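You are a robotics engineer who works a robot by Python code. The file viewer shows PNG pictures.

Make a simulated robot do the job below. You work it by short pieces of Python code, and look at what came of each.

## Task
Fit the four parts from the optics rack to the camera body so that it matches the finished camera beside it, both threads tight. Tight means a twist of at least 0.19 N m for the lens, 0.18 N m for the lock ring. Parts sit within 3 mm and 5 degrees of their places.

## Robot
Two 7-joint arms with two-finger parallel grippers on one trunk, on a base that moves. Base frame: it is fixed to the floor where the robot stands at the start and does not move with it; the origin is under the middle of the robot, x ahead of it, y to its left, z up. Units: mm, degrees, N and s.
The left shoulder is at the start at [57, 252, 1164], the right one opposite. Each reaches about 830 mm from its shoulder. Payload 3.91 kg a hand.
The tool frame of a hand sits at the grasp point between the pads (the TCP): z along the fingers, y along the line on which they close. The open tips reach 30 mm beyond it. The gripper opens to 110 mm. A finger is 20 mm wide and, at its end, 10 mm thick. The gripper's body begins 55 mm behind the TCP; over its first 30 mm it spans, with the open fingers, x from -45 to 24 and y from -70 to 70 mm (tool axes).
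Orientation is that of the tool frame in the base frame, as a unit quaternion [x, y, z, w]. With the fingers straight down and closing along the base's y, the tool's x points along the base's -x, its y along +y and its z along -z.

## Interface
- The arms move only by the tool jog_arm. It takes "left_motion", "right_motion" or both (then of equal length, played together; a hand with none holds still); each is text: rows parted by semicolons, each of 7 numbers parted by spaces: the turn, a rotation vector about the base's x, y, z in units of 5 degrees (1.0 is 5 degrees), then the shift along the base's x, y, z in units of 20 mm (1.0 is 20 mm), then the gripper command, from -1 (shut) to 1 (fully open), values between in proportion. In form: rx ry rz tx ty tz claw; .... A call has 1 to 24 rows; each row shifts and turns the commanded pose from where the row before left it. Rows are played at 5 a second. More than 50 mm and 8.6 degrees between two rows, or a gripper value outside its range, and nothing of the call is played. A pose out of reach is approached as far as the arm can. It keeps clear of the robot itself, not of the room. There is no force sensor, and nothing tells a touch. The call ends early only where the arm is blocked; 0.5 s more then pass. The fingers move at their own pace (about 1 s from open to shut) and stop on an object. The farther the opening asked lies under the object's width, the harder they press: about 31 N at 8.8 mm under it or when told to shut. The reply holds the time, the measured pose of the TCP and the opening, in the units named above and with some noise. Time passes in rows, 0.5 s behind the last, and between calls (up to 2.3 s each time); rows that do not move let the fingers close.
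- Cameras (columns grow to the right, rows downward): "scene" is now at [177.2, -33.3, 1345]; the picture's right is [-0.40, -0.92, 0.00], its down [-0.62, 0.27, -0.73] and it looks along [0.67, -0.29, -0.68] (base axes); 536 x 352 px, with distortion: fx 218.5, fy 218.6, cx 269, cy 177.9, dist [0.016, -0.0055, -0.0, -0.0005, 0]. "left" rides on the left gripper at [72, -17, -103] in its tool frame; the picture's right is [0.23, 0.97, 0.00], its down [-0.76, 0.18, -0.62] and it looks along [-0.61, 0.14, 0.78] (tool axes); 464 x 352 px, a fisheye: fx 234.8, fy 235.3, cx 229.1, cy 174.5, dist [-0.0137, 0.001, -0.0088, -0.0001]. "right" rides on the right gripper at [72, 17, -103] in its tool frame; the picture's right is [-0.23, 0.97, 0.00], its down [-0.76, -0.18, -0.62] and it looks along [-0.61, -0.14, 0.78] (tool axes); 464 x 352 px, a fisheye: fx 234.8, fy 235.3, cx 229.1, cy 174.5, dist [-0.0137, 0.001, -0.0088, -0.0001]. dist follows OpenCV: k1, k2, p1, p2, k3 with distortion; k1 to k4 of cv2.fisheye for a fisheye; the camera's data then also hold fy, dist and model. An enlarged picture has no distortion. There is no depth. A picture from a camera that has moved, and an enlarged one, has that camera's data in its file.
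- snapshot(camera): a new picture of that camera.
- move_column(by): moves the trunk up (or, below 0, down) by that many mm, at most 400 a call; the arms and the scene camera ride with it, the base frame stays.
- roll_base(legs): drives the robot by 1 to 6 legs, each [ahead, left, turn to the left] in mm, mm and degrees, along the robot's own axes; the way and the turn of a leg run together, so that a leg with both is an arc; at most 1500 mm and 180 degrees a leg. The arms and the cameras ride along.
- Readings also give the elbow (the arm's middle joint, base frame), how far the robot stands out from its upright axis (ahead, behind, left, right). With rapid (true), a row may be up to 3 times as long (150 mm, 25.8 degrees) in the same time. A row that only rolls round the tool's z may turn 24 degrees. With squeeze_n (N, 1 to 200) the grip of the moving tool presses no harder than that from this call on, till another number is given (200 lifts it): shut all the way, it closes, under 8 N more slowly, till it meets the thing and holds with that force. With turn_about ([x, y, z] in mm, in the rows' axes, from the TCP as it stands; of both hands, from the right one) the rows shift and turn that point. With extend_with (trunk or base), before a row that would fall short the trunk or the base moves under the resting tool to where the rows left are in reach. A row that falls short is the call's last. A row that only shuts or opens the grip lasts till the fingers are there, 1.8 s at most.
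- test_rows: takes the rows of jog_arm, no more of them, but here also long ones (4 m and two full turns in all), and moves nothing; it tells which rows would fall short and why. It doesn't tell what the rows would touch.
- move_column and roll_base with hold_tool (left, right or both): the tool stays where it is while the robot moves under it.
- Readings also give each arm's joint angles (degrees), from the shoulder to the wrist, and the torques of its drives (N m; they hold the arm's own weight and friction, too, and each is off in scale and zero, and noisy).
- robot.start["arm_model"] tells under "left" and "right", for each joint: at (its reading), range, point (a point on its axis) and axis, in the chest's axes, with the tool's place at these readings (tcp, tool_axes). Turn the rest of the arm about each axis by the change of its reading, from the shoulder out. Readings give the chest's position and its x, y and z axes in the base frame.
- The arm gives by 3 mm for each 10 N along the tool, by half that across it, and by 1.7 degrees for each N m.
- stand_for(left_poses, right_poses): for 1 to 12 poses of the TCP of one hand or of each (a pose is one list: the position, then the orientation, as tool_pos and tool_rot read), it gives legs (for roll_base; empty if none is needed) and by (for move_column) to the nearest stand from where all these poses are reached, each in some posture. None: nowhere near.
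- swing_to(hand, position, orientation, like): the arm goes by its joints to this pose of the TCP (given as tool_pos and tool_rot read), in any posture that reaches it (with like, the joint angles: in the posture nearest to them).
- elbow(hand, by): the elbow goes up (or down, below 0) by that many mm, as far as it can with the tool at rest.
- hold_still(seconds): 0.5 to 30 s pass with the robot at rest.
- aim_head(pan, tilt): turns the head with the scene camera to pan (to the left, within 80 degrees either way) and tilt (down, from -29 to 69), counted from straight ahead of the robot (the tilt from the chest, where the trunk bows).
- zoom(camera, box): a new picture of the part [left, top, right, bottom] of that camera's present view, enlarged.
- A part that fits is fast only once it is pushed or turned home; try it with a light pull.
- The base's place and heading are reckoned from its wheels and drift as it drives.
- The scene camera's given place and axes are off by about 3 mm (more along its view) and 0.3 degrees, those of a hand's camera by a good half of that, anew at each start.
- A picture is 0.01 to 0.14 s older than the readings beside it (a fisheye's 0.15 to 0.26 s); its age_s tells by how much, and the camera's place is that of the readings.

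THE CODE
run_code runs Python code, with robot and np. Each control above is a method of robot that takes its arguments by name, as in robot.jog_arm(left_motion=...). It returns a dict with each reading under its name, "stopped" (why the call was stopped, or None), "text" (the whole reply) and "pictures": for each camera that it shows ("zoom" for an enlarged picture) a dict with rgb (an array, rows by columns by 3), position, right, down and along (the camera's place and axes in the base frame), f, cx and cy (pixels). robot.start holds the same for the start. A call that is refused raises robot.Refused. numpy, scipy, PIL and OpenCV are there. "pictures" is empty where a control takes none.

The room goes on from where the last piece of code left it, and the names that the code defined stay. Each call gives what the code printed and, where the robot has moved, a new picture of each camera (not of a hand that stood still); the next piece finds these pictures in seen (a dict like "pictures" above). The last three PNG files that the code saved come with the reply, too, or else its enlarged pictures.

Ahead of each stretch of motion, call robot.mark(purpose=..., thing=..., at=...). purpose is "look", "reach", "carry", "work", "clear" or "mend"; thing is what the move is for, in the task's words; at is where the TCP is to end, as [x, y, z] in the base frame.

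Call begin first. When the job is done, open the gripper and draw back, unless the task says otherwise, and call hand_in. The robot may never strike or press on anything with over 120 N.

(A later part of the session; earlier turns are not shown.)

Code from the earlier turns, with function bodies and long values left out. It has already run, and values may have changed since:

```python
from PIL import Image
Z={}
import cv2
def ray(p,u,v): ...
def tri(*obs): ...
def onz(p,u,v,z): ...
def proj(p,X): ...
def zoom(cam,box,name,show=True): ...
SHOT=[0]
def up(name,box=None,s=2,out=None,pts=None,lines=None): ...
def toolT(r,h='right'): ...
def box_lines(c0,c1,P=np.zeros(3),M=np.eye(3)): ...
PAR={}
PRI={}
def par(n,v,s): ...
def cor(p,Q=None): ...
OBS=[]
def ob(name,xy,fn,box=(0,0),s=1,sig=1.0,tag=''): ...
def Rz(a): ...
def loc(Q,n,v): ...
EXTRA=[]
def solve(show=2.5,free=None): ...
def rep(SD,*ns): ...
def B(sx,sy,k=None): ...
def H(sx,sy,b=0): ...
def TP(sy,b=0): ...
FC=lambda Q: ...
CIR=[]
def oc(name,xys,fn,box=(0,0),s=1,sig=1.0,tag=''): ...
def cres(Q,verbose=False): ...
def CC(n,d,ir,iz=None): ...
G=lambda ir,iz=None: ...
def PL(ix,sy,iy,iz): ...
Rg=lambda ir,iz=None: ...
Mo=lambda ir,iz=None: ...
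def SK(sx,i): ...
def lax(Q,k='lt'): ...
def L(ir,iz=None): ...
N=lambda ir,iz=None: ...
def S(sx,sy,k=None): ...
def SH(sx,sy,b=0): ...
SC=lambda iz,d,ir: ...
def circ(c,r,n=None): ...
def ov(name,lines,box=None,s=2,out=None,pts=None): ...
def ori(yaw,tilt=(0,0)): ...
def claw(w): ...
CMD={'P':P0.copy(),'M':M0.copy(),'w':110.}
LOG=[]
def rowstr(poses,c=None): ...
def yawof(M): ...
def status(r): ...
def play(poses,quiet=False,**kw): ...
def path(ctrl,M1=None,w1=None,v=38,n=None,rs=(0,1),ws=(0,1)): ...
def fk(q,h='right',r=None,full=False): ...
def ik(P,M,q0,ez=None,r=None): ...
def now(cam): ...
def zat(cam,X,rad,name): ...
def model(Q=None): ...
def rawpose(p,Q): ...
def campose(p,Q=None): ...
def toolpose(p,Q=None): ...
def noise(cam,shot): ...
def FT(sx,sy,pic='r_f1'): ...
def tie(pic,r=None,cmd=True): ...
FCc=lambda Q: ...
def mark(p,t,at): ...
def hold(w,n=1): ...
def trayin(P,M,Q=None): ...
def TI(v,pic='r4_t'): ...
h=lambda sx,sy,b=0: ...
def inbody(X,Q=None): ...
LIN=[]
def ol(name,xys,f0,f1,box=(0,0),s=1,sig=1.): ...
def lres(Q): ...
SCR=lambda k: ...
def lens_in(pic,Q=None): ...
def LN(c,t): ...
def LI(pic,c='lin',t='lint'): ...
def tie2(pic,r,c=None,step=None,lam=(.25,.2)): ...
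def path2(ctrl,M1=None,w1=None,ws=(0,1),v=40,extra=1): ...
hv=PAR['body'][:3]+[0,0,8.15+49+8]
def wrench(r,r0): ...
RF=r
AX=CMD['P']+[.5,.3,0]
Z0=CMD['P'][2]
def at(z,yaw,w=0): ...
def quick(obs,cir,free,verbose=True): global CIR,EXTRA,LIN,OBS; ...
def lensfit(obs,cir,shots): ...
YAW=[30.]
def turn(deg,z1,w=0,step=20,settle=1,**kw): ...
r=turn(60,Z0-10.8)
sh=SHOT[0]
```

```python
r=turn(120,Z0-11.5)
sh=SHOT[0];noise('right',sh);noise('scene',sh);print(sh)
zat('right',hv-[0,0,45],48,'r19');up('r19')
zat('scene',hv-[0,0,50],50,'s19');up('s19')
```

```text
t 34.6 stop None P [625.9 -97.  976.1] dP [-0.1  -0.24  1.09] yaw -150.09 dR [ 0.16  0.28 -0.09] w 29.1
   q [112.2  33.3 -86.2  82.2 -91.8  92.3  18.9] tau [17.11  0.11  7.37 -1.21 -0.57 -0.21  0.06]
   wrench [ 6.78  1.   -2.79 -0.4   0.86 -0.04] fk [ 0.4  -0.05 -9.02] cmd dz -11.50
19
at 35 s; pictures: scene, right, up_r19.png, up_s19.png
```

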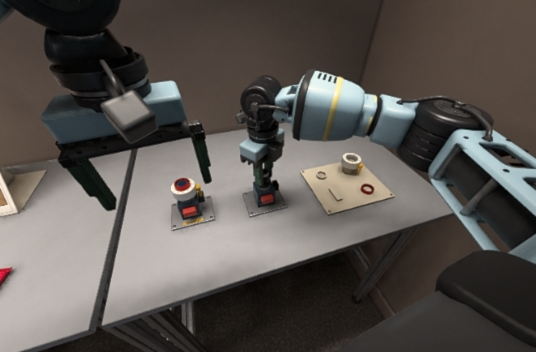

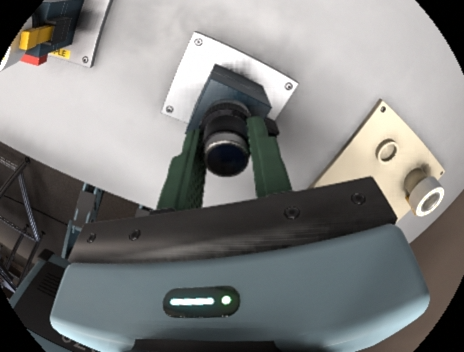

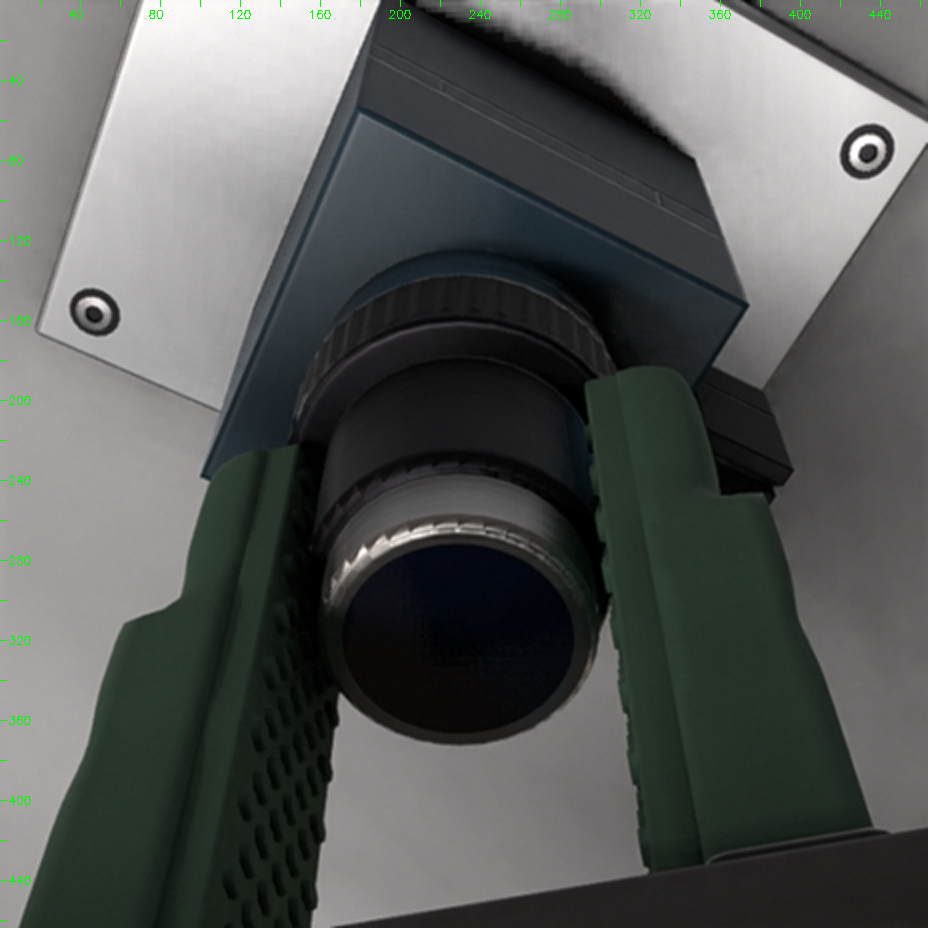

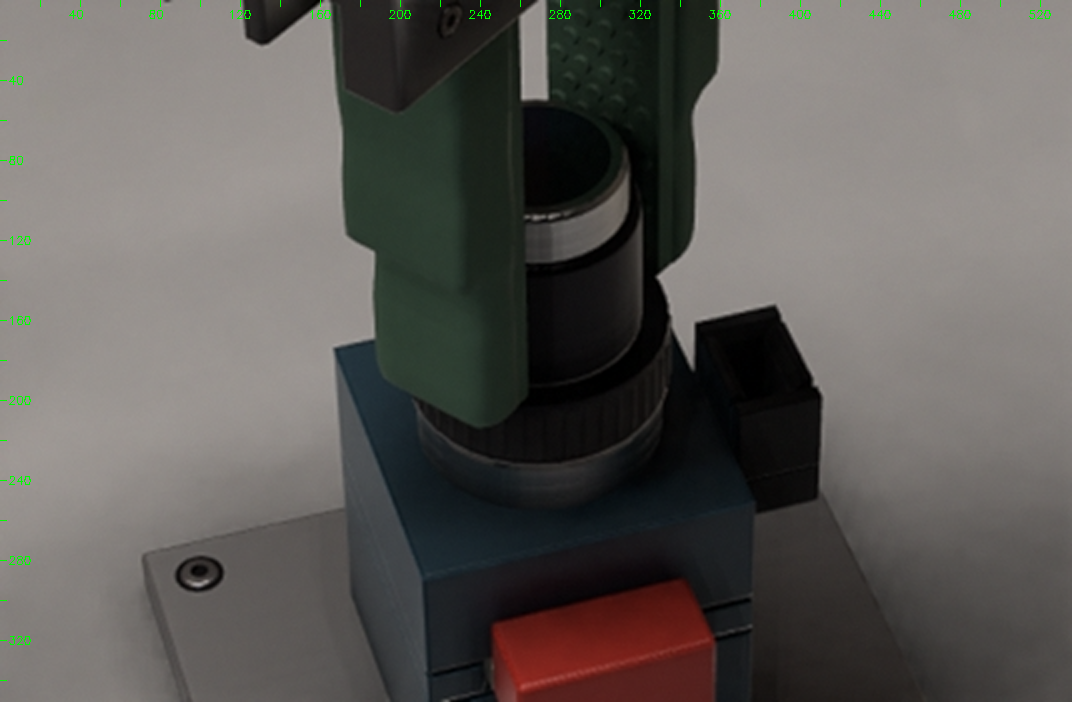

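```python
def shift(a,b,box,m=8):
    g=lambda n:cv2.GaussianBlur(cv2.resize(Z[n]['rgb'].astype(np.float32).mean(2),None,fx=4,fy=4,interpolation=cv2.INTER_CUBIC),(0,0),2)
    A,Bm=g(a),g(b);l,t,rr,bb=[4*v for v in box];m*=4
    res=cv2.matchTemplate(Bm[t-m:bb+m,l-m:rr+m],A[t:bb,l:rr],cv2.TM_CCOEFF_NORMED)
    _,mx,_,(x,y)=cv2.minMaxLoc(res)
    sub=lambda a,b,c:0.5*(a-c)/(a-2*b+c)
    try: dx=sub(res[y,x-1],res[y,x],res[y,x+1]);dy=sub(res[y-1,x],res[y,x],res[y+1,x])
    except IndexError: dx=dy=0
    return np.array([x+dx-m,y+dy-m])/4,mx
print(proj(cor('s16'),PAR['lz']-[0,0,1])-proj(cor('s16'),PAR['lz']))
for b in ['s18','s19']:
    sb=shift('s16',b,[235,283,385,340]);sl=shift('s16',b,[268,95,312,142]);sk=shift('s16',b,[255,218,320,240])
    print(b,'body',sb,'lens top',sl[0]-sb[0],sl[1],'knurl',sk[0]-sb[0],sk[1])
```

```text
[[0.06 2.71]]
s18 body (array([ 0.35, -1.32], dtype=float32), 0.9668301939964294) lens top [-7.05  1.45] 0.6615670919418335 knurl [-0.59  0.56] 0.9843045473098755
s19 body (array([ 0.12, -0.92], dtype=float32), 0.9956083297729492) lens top [-0.01  0.92] 0.9966982007026672 knurl [-0.58  0.7 ] 0.9856522083282471
at 35 s; pictures: none, as the robot has not moved
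```

```python
r=turn(144,Z0-11.8,step=24)
sh=SHOT[0];noise('right',sh);noise('scene',sh);print(sh)
def lensdz(name,ref='s16'):
    zat('scene',hv-[0,0,50],50,name)
    sb=shift(ref,name,[235,283,385,340]);out=[]
    for bx in ([268,95,312,142],[255,218,320,240],[225,208,300,240]):
        s_,m_=shift(ref,name,bx);out.append('%s (%.2f)'%((s_-sb[0])/2.71,m_))
    print(name,'body',sb,'lens shift mm',out)
lensdz('s20');up('s20')
zat('right',hv-[0,0,45],48,'r20');up('r20')
```

```text
t 36.1 stop None P [625.8 -96.  975.8] dP [-0.2   0.76  1.09] yaw 66.17 dR [-0.13 -0.22  0.17] w 29.1
   q [110.2  33.1 -83.6  82.5 -94.   93.7 162.9] tau [16.42  1.96  7.01  0.35 -0.29  0.41  0.  ]
   wrench [-5.85 -3.95 -2.81  0.26 -0.92  0.02] fk [-0.25  1.95 -9.1 ] cmd dz -11.80
20
s20 body (array([0.63, 0.66], dtype=float32), 0.942798376083374) lens shift mm ['[ 1.33 -2.58] (0.55)', '[-0.13 -0.14] (0.97)', '[0.03 0.19] (0.73)']
at 36 s; pictures: scene, right, up_s20.png, up_r20.png
```

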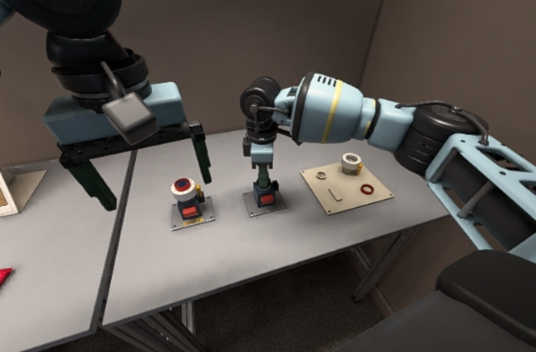

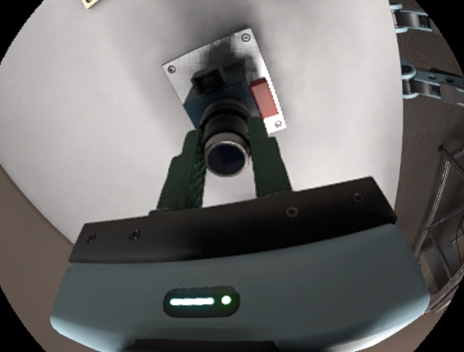

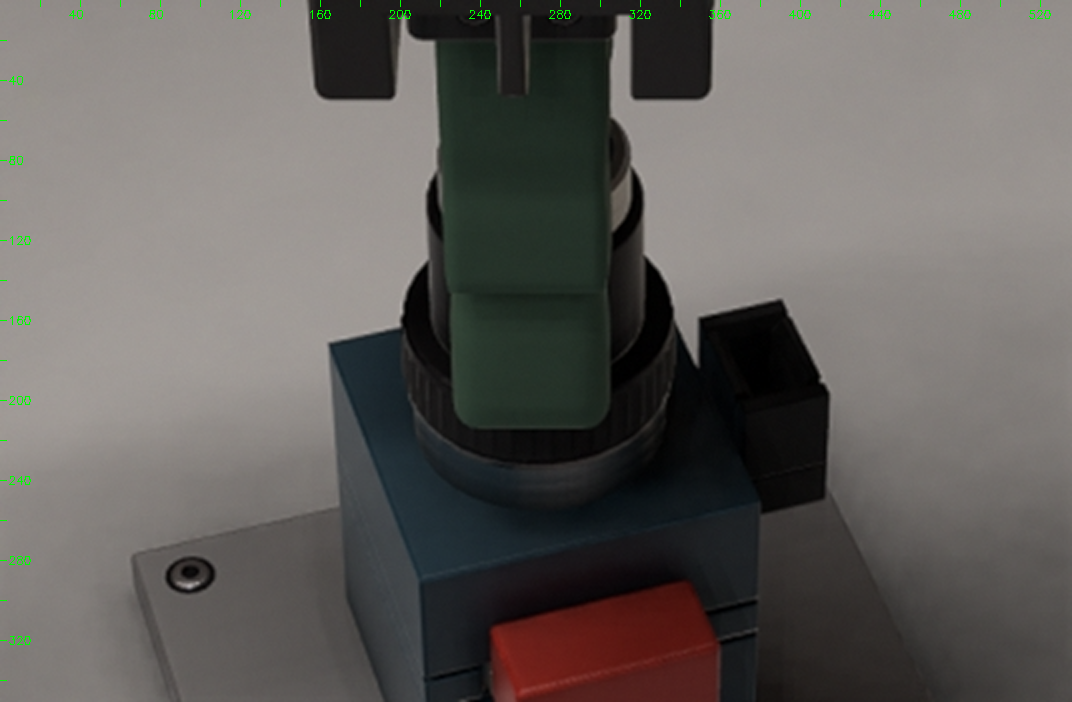

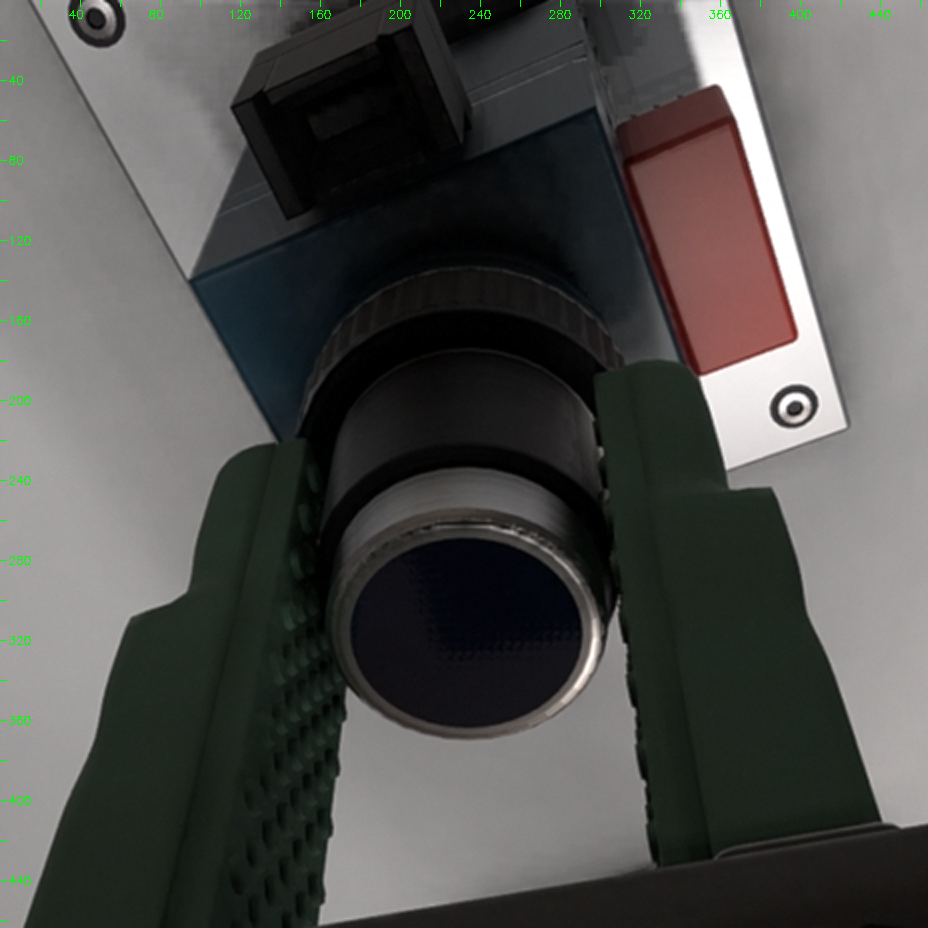

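```python
def rewarp(name,ref):
    p,q=Z[name],Z[ref];k=q['f']/p['f']
    A=np.array([[k,0,q['cx']-k*p['cx']],[0,k,q['cy']-k*p['cy']]])
    w=dict(p);w.update(rgb=cv2.warpAffine(p['rgb'],A,q['rgb'].shape[1::-1],flags=cv2.INTER_CUBIC),f=q['f'],cx=q['cx'],cy=q['cy']);Z[name+'w']=w;return name+'w'
def lensdz(name,ref='s16',take=True):
    if take: zat('scene',hv-[0,0,50],50,name)
    n=rewarp(name,ref)
    sb=shift(ref,n,[235,283,385,340]);out=[]
    for bx in ([268,95,312,142],[255,218,320,240],[225,218,300,240]):
        s_,m_=shift(ref,n,bx);out.append('%s (%.2f)'%((s_-sb[0])/2.71,m_))
    print(name,'body',sb,'lens shift mm',out)
for k in ['s18','s19','s20']: lensdz(k,take=False)
ims=[cv2.resize(np.clip((Z[k]['rgb'][150:270,190:350]/255.)**.6*255*1.2,0,255).astype(np.uint8),None,fx=3.5,fy=3.5,interpolation=cv2.INTER_CUBIC) for k in ['s16','s18w','s19w','s20w']]
Image.fromarray(np.vstack([np.hstack(ims[:2]),np.hstack(ims[2:])])).save('cmp.png')
zat('right',PAR['smp'][:3]+[0,0,15],45,'r20s');up('r20s')
zat('left',PAR['body'][:3]+[0,0,15],45,'l20');up('l20')
```

```text
s18 body (array([ 0.35, -1.32], dtype=float32), 0.9668301939964294) lens shift mm ['[-2.6   0.54] (0.66)', '[-0.22  0.2 ] (0.98)', '[-0.22  0.21] (0.96)']
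s19 body (array([ 0.12, -0.92], dtype=float32), 0.9956083297729492) lens shift mm ['[-0.01  0.34] (1.00)', '[-0.22  0.26] (0.99)', '[-0.05  0.25] (0.99)']
s20 body (array([-0.44,  1.7 ], dtype=float32), 0.9609322547912598) lens shift mm ['[ 1.26 -0.51] (0.54)', '[-0.02  0.68] (0.97)', '[0.15 0.72] (0.95)']
at 36 s; pictures: cmp.png, up_r20s.png, up_l20.png
```

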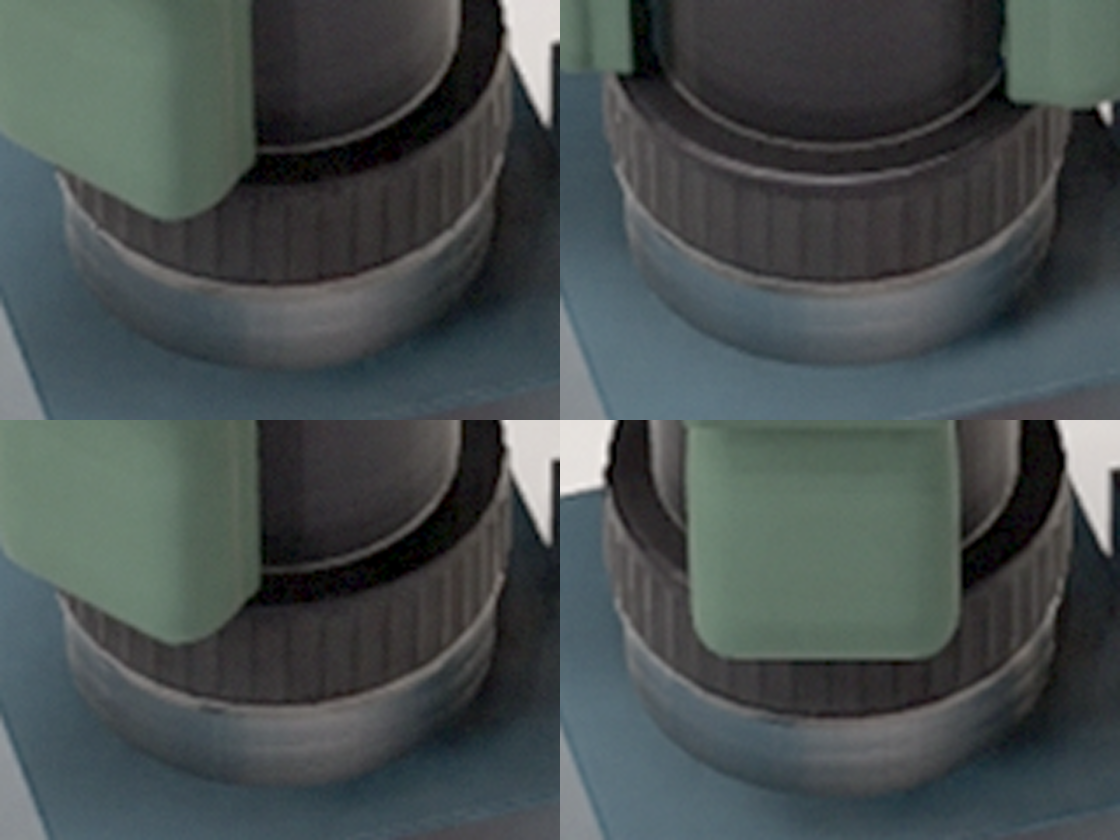

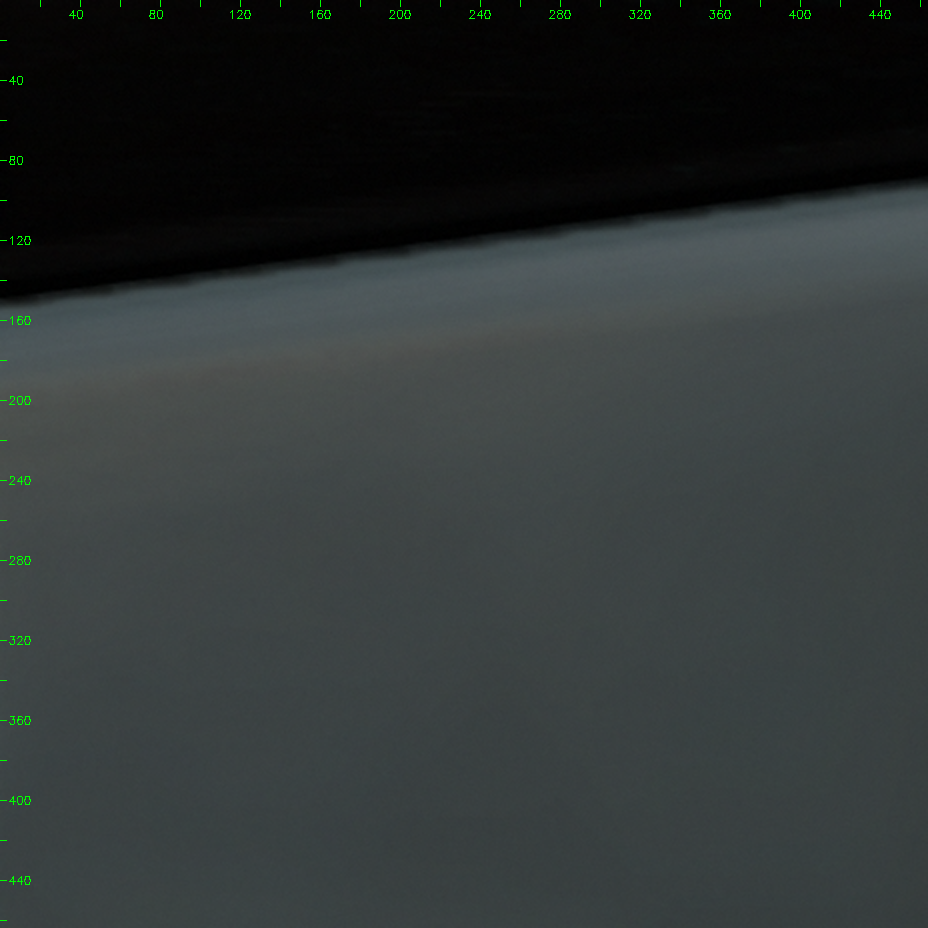

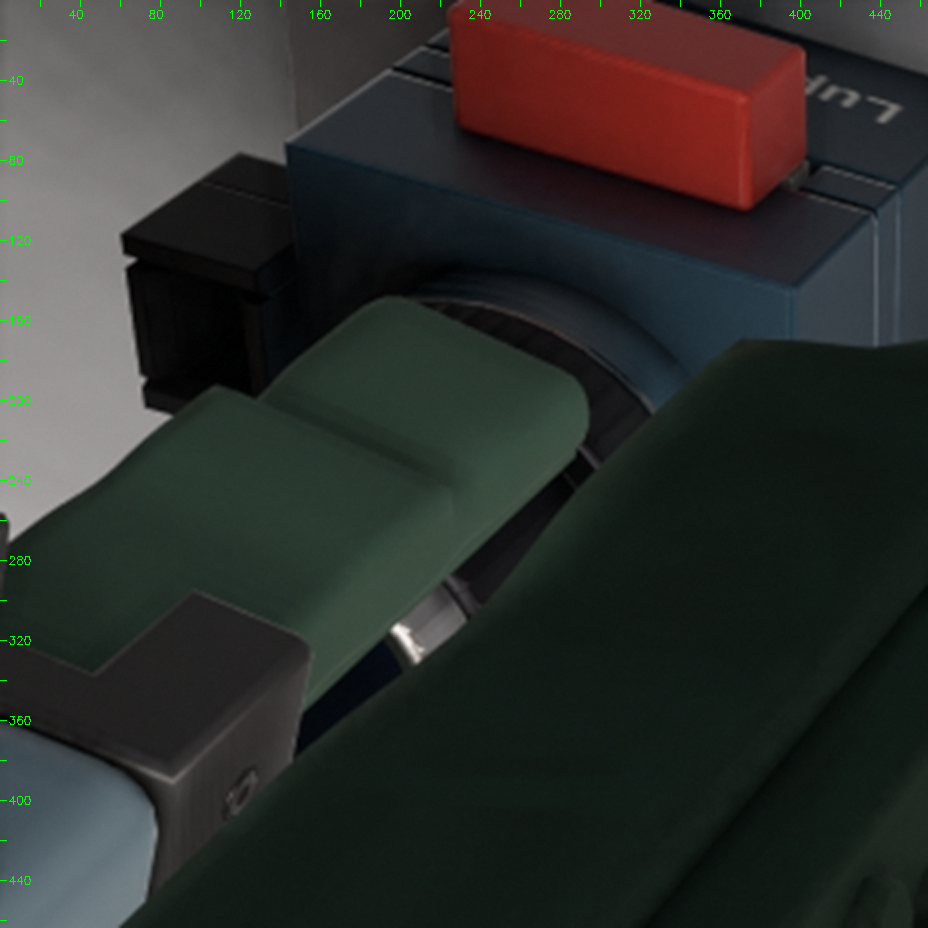

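```python
par('bodyBR',[660,-150],30)
for xy,f in [((347,114),B(-1,-1)),((749,285),B(-1,1)),((868,124),SCR('bodyFL')),((113,335),SCR('bodyBR'))]: ob('r16',xy,f,s=2,tag='body')
for xy,f in [((166,317),B(-1,-1)),((533,88),B(-1,1)),((732,445),B(1,1)),((58,175),SCR('bodyFR')),((846,271),SCR('bodyBL'))]: ob('r18',xy,f,s=2,tag='body')
for xy,f in [((359,110),B(1,1)),((750,305),B(1,-1)),((201,476),B(-1,1)),((93,313),SCR('bodyFL')),((868,152),SCR('bodyBR'))]: ob('r19',xy,f,s=2,tag='body')
for xy,f in [((189,280),B(1,-1)),((595,107),B(-1,-1)),((97,19),SCR('bodyBR')),((795,408),SCR('bodyFL')),((231,105),SK(1,2)),((286,219),SK(1,1))]: ob('r20',xy,f,s=2,tag='body')
ob('r15',(100,302),SCR('bodyBR'),s=2);ob('r11',(143,303),SCR('bodyBR'),s=2)
for i,k in zip((-5,-3,-2,-1),('r16','r18','r19','r20')): tie2(k,LOG[i][1]);print(k,LOG[i][1]['t'])
SD=solve();rep(SD,'c_right','body')
for k in ('r15','r16','r18','r19','r20'):
    P,M=toolpose(k);print(k,'tip centre rel axis',(P+M@[0,0,20]-PAR['body'][:3]),'lean',np.degrees(M[:2,2]))
print(AX[:2]-PAR['body'][:2])
```

```text
r16 31.3
r18 32.9
r19 34.6
r20 36.1
rms 2.95567394547538
  big r2_t tray [172.75 380.75] [-1.26 -4.06]
  big r16 body [ 56.25 167.25] [-1.24 -2.45]
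  big r18 body [ 82.75 158.25] [-0.97 16.73]
  big r18 body [266.25  43.75] [-16.71  -0.16]
  big r18 body [365.75 222.25] [ 1.71 -9.14]
  big r18 body [28.75 87.25] [ 1.39 21.63]
  big r18 body [422.75 135.25] [  1.89 -15.18]
  big r19 body [179.25  54.75] [-8.43  0.39]
  big r19 body [374.75 152.25] [-0.95 -8.41]
  big r19 body [100.25 237.75] [4.53 6.58]
  big r19 body [ 46.25 156.25] [ 5.07 10.12]
  big r19 body [433.75  75.75] [ 0.14 -9.49]
  big r20 body [ 94.25 139.75] [5.3  5.72]
  big r20 body [297.25  53.25] [ -9.56 -24.36]
  big r20 body [48.25  9.25] [-0.05 13.81]
  big r20 body [397.25 203.75] [ 23.19 -32.52]
  big r20 body [115.25  52.25] [-8.    3.33]
c_right [ 0.78  0.2  -4.48  0.04  0.09  0.08] +- [0.25 0.36 0.47 0.07 0.07 0.07]
body [625.54 -97.36 921.3   -6.11] +- [0.27 0.22 0.55 0.1 ]
r15 tip centre rel axis [-0.56  0.31 44.44] lean [ 0.12 -0.2 ]
r16 tip centre rel axis [ 0.51  0.02 34.97] lean [ 0.09 -0.19]
r18 tip centre rel axis [-0.3   0.89 35.44] lean [-0.19 -0.09]
r19 tip centre rel axis [-0.37 -0.1  34.46] lean [-0.2   0.23]
r20 tip centre rel axis [ 3.79  1.23 35.15] lean [0.29 0.03]
[0.45 0.6 ]
at 36 s; pictures: none, as the robot has not moved
```

```python
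del EXTRA[-4:]
def tie3(pic,r):
    k='n_right_%d'%Z[pic]['shot'];P,M=toolT(r);PRI[k]=(np.zeros(6),np.array([15,15,1.,.1,.1,10]))
    EXTRA.append(lambda Q:(toolpose(pic,Q)[0]-P)/.8)
for i,k in zip((-5,-3,-2,-1),('r16','r18','r19','r20')): tie3(k,LOG[i][1])
SD=solve();rep(SD,'c_right','body','n_right_18','n_right_19','n_right_20')
for k in ('r15','r16','r18','r19','r20'):
    P,M=toolpose(k);print(k,'tip centre rel axis',(P+M@[0,0,20]-PAR['body'][:3]),'lean',np.degrees(M[:2,2]))
print(AX[:2]-PAR['body'][:2])
```

```text
rms 0.5291608065424606
  big r2_t tray [172.75 380.75] [-1.18 -4.08]
c_right [ 1.29  0.06 -4.58 -0.01 -0.05  0.17] +- [0.24 0.36 0.48 0.06 0.07 0.07]
body [625.68 -97.08 921.33  -5.88] +- [0.29 0.24 0.55 0.09]
n_right_18 [-3.53 -5.86 -0.16 -0.01 -0.01  6.  ] +- [0.41 0.42 0.45 0.09 0.09 0.18]
n_right_19 [-0.82  4.72  0.38 -0.05  0.03  3.93] +- [0.55 0.5  0.45 0.1  0.1  0.18]
n_right_20 [10.09 -5.8  -0.16 -0.08  0.01  8.68] +- [0.43 0.46 0.47 0.1  0.09 0.19]
r15 tip centre rel axis [-0.51  0.18 44.52] lean [ 0.15 -0.2 ]
r16 tip centre rel axis [ 0.53 -0.2  35.12] lean [ 0.13 -0.14]
r18 tip centre rel axis [ 0.13 -0.03 34.99] lean [-0.15 -0.16]
r19 tip centre rel axis [-0.04 -0.09 34.79] lean [-0.19  0.21]
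r20 tip centre rel axis [ 0.05  0.2  34.42] lean [0.25 0.05]
[0.31 0.32]
at 36 s; pictures: none, as the robot has not moved
```

```python
def regrip(deg,z1,wopen,**kw):
    z0=CMD['P'][2];y0=YAW[0]
    r=play([at(z0,y0,wopen)],quiet=True,**kw)
    if r['right_gripper_width']<wopen-3: print('not open',r['right_gripper_width']);return None
    n=int(np.ceil(deg/23.9))
    ps=[at(z0+(z1-z0)*(i+1)/n,y0+deg*(i+1)/n,wopen) for i in range(n)]
    ps+=[ps[-1],at(z1,y0+deg,0)]
    r=play(ps);YAW[0]=y0+deg;return r
r=regrip(326,Z0-9.8,40)
if r and r['right_gripper_width']<31:
    lensdz('s22')
    r=turn(328,Z0-10.9,step=23.9,settle=0)
    lensdz('s23');up('s23')
```

```text
t 41.0 stop None P [626.9 -95.2 976.3] dP [ 0.9   1.56 -0.41] yaw 32.05 dR [0.05 0.25 0.05] w 29.2
   q [ 112.5   33.   -86.7   82.   -91.6   92.1 -163.3] tau [18.12 -0.26  7.61 -0.06 -0.19  0.12  0.01]
s22 body (array([-0.05, -0.11], dtype=float32), 0.9977057576179504) lens shift mm ['[-0.01  0.67] (0.99)', '[-0.28  0.59] (0.98)', '[-0.03  0.56] (0.96)']
t 44.4 stop None P [626.1 -96.2 975.4] dP [ 0.1   0.56 -0.21] yaw 64.01 dR [ 0.12 -0.19  0.01] w 29.1
   q [110.4  33.1 -84.3  82.3 -93.5  93.1 164.8] tau [16.31  1.61  6.73 -0.11 -0.19  0.45  0.05]
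   wrench [-2.8  -2.83 -3.08  0.08 -0.24 -0.03] fk [ 0.68  2.81 -9.03] cmd dz -10.90
s23 body (array([-0.81,  2.74], dtype=float32), 0.9608287215232849) lens shift mm ['[1.05 0.73] (0.60)', '[-0.36  1.46] (0.96)', '[0.13 1.44] (0.95)']
at 44 s; pictures: scene, up_s23.png
```

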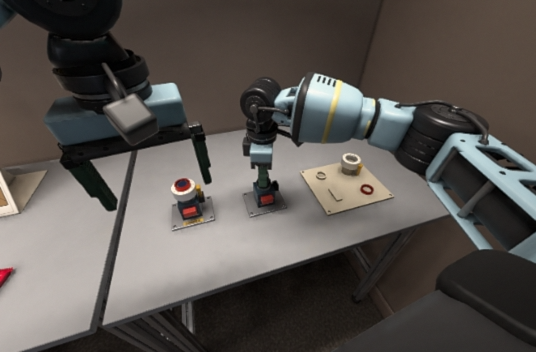

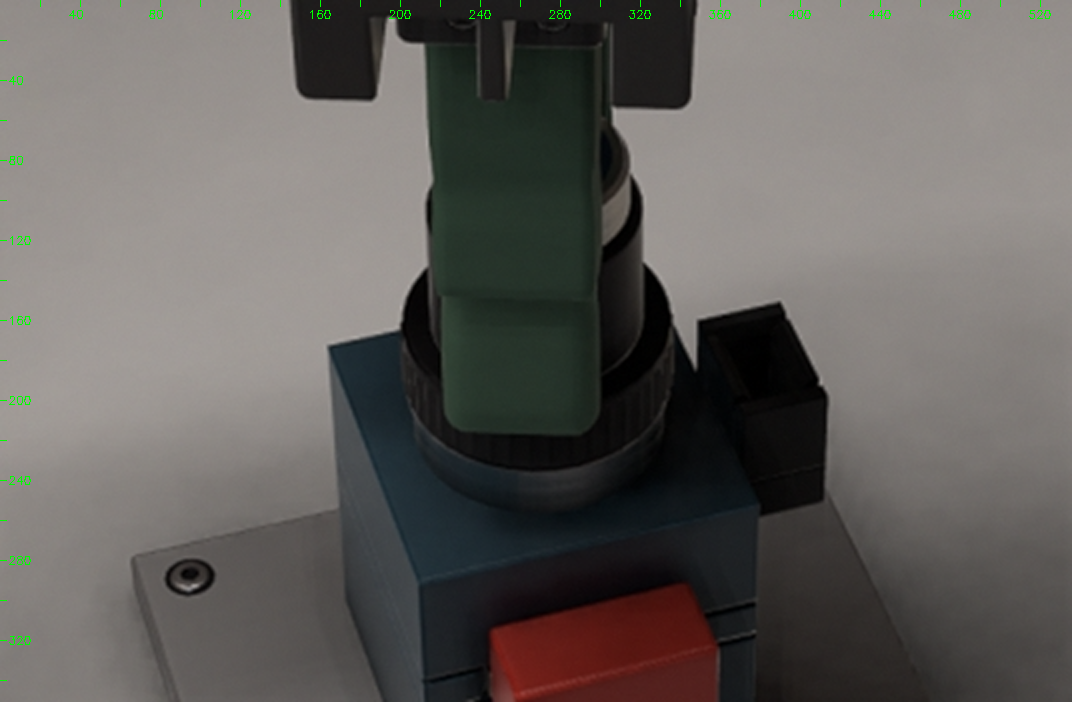

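```python
r=regrip(328,Z0-10.6,40)
if r and r['right_gripper_width']<31:
    r=turn(190,Z0-11.2,step=23.9,settle=0)
    lensdz('s25')
```

```text
t 49.3 stop None P [626.  -96.2 974.8] dP [ 0.    0.56 -1.11] yaw 31.94 dR [ 0.    0.   -0.06] w 29.3
   q [ 111.5   32.9  -86.4   81.8  -92.2   92.  -163.4] tau [18.16  0.42  8.   -0.92 -0.55 -0.04 -0.1 ]
t 51.4 stop None P [624.1 -97.  973.8] dP [-1.9  -0.24 -1.51] yaw -158.21 dR [ 0.07  0.25 -0.21] w 29.3
   q [111.2  33.  -85.6  81.9 -92.5  92.7  26.9] tau [17.93 -0.57  8.24 -0.73 -0.47 -0.52  0.01]
   wrench [ 6.06  2.11 -1.34 -0.31  0.6   0.01] fk [ -1.39   0.55 -11.31] cmd dz -11.20
s25 body (array([-1.94,  1.7 ], dtype=float32), 0.9947031140327454) lens shift mm ['[-0.29  2.13] (0.98)', '[-0.61  1.75] (0.94)', '[0.04 1.68] (0.94)']
at 51 s; pictures: scene, right, 167_zoom.png
```

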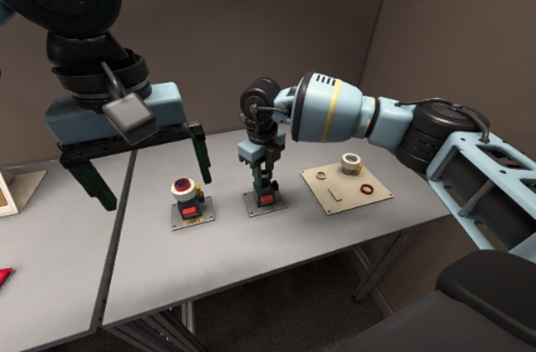

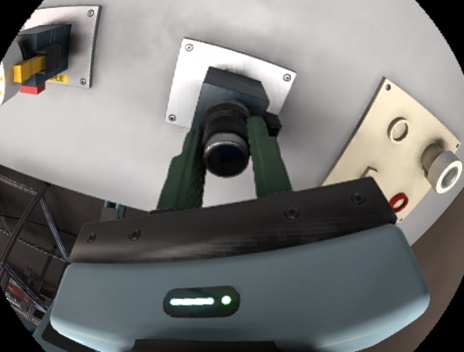

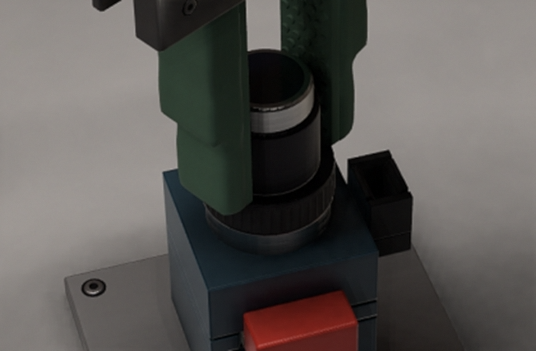

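```python
for i in range(3):
    r=turn(46,CMD['P'][2]-.1,step=23.9,settle=0)
    if r['right_joint torques'][6]>.14: break
lensdz('s26');up('s26')
```

```text
t 52.2 stop None P [624.2 -96.7 973.7] dP [-1.8   0.06 -1.51] yaw 155.99 dR [ 0.02  0.11 -0.01] w 29.3
   q [111.1  33.  -85.5  82.  -92.6  92.6  72.7] tau [17.83  0.52  8.24 -0.54 -0.54 -0.18  0.06]
   wrench [ 2.36 -0.27 -0.88 -0.15  0.07 -0.04] fk [ -1.24   1.43 -11.1 ] cmd dz -11.30
t 53.0 stop None P [624.3 -96.6 973.6] dP [-1.7   0.16 -1.51] yaw 109.95 dR [-0.16 -0.03 -0.05] w 29.3
   q [111.1  33.  -85.6  82.1 -92.7  92.4 118.9] tau [18.77  0.79  7.75 -0.64 -0.5  -0.12  0.04]
   wrench [ 2.46 -0.73 -0.29 -0.11  0.15 -0.02] fk [ -0.35   2.69 -11.74] cmd dz -11.40
t 53.7 stop None P [624.5 -96.6 973.5] dP [-1.5   0.16 -1.51] yaw 64.01 dR [0.1  0.06 0.01] w 29.3
   q [110.2  32.9 -84.2  82.  -93.6  93.2 164.7] tau [17.62  0.68  7.99 -0.6  -0.71 -0.25  0.03]
   wrench [ 2.43 -0.6  -1.7  -0.15 -0.09 -0.01] fk [ -0.2    2.64 -11.83] cmd dz -11.50
s26 body (array([-2.09,  2.31], dtype=float32), 0.9623436331748962) lens shift mm ['[1.14 1.21] (0.59)', '[-0.52  1.99] (0.94)', '[0.17 1.98] (0.94)']
at 54 s; pictures: scene, right, up_s26.png
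```

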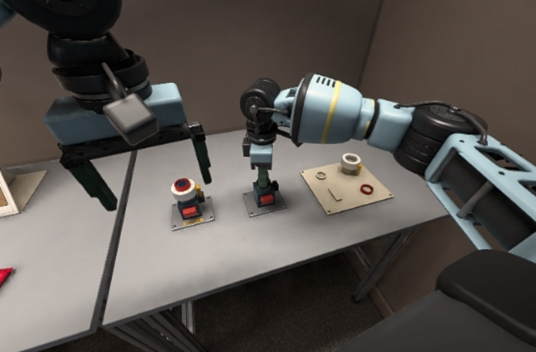

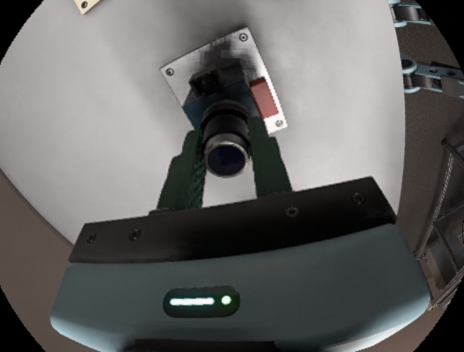

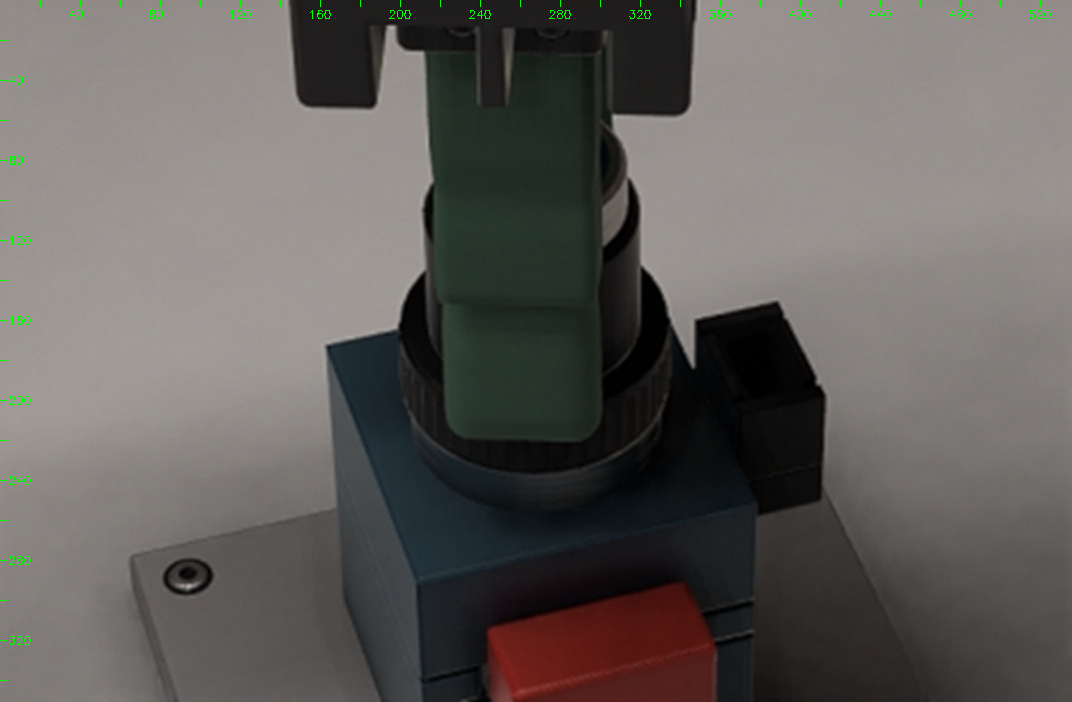

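```python
sh=SHOT[0];noise('right',sh);noise('scene',sh);noise('left',sh);print(sh)
def bright(name,box,s,out,g=.55):
    p=dict(Z[name]);p['rgb']=np.clip((p['rgb']/255.)**g*255*1.15,0,255).astype(np.uint8);up(p,box,s,out)
zat('right',PAR['body'][:3]+[0,0,22],42,'r26');bright('r26',None,2,'b1.png')
bright('s26',[150,60,400,300],4,'b2.png')
zat('left',PAR['body'][:3]+[0,0,15],45,'l26');bright('l26',None,2,'b3.png')
```

```text
29
at 54 s; pictures: b1.png, b2.png, b3.png
```

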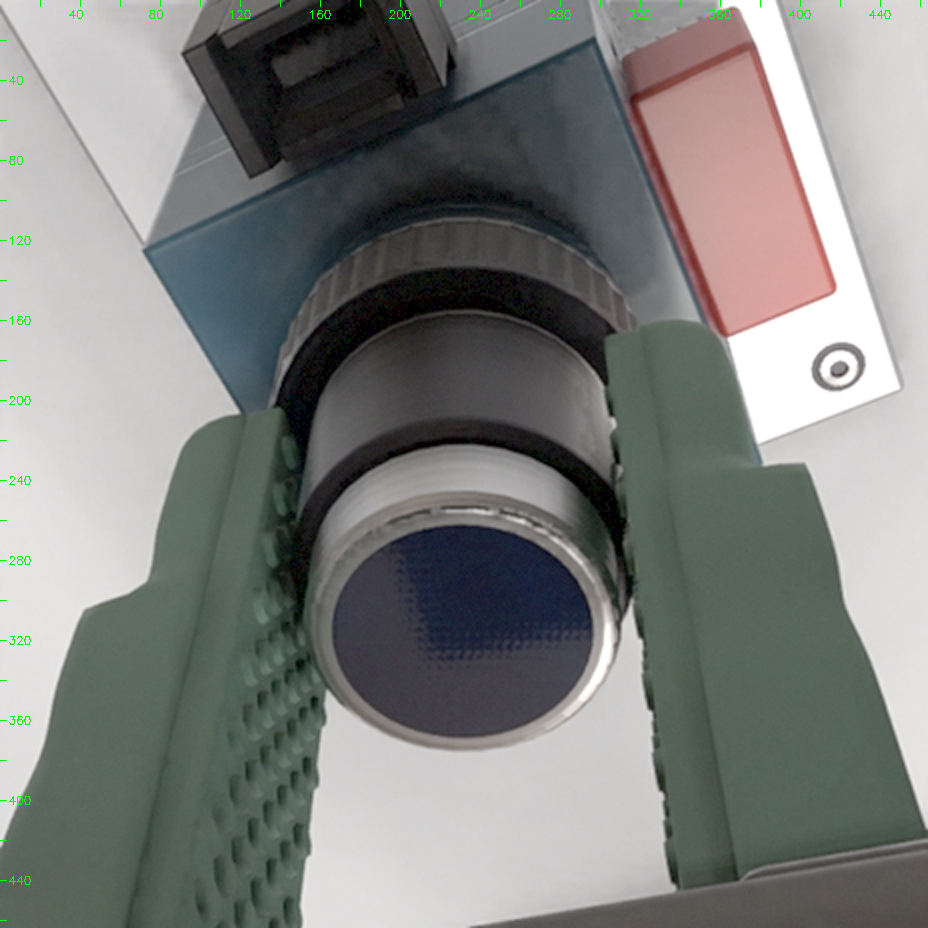

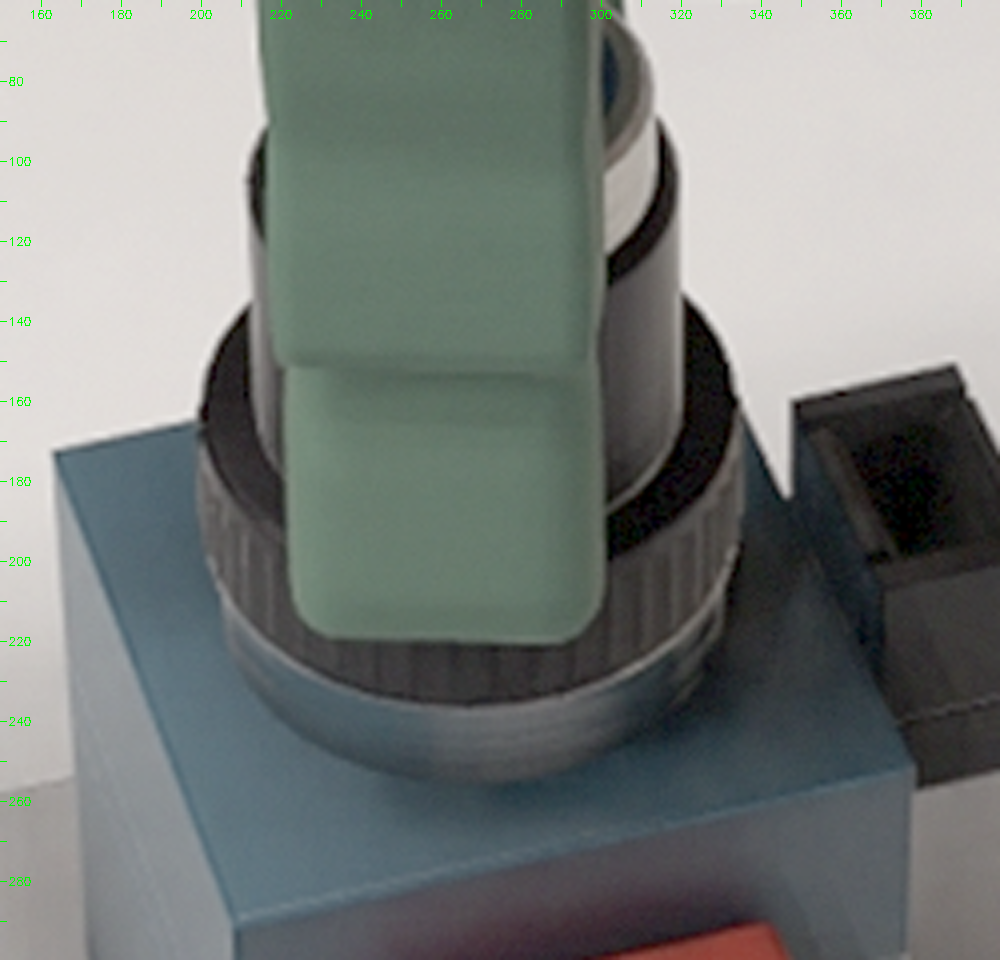

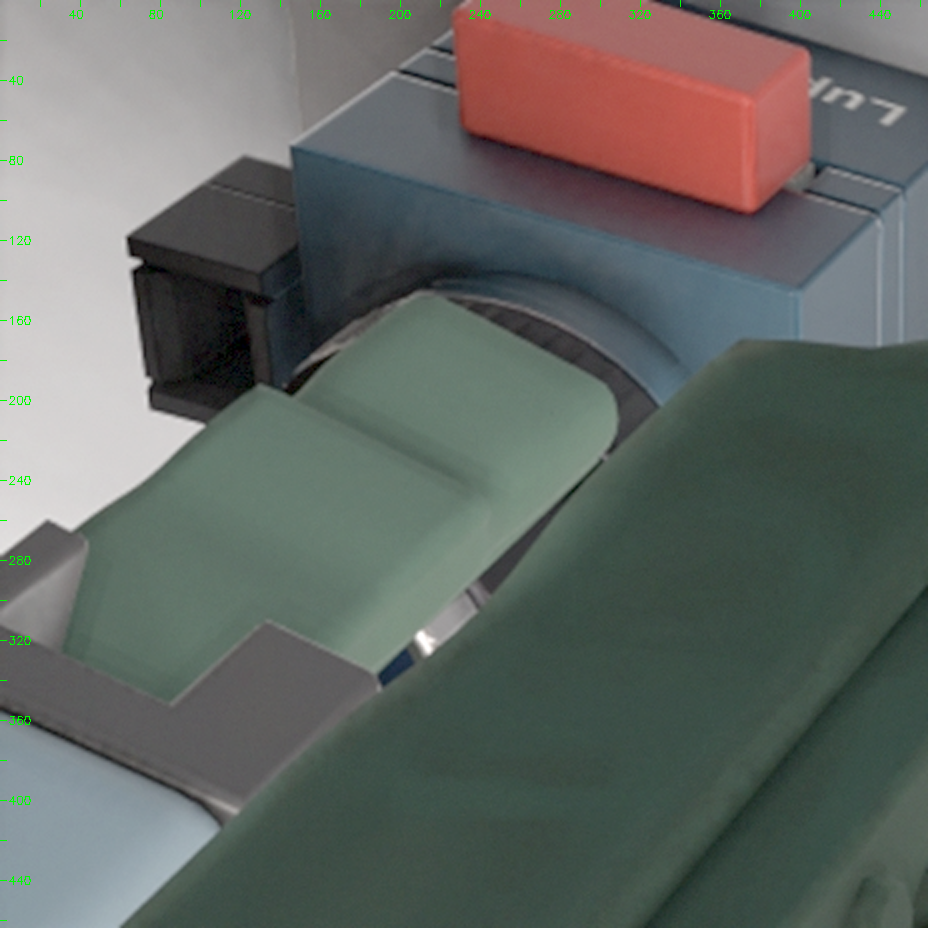

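```python
r=regrip(190,Z0-11.0,40)
print('baseline tau7',r['right_joint torques'][6])
for i in range(4):
    r=turn(47 if i<3 else 46,CMD['P'][2]-.1,step=23.9,settle=0)
    if r['right_joint torques'][6]>.13: break
lensdz('s27');bright('s27',[150,60,400,300],4,'b2.png')
```

```text
t 57.4 stop None P [626.  -95.2 973.9] dP [ 0.    1.56 -1.61] yaw -105.94 dR [-0.07  0.09  0.06] w 29.2
   q [112.   33.  -87.   81.9 -91.9  91.8 -25.3] tau [18.25  0.83  8.05 -0.19 -0.56 -0.37 -0.03]
baseline tau7 -0.03
t 58.2 stop None P [626.3 -95.5 973.8] dP [ 0.3   1.26 -1.61] yaw -152.93 dR [-0.03  0.11  0.07] w 29.4
   q [111.2  33.  -85.7  81.9 -92.6  92.4  21.6] tau [18.23  0.54  7.94 -0.8  -0.53 -0.11  0.06]
   wrench [ 3.75 -0.12 -0.65 -0.24  0.39 -0.04] fk [  0.24   1.99 -12.34] cmd dz -11.10
t 59.1 stop None P [627.8 -96.8 973.5] dP [ 1.8  -0.04 -1.81] yaw 160.08 dR [0.13 0.09 0.08] w 29.3
   q [111.6  33.1 -86.   82.  -92.4  92.2  68.6] tau [17.58 -0.12  8.1  -0.31 -0.11 -0.05  0.18]
   wrench [ 2.12  1.16 -0.75 -0.24  0.44 -0.16] fk [  0.85   1.52 -10.79] cmd dz -11.20
s27 body (array([-0.75,  1.08], dtype=float32), 0.9747515916824341) lens shift mm ['[-1.01  2.56] (0.81)', '[-0.58  2.17] (0.93)', '[-0.21  2.17] (0.94)']
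at 59 s; pictures: scene, right, b2.png
```

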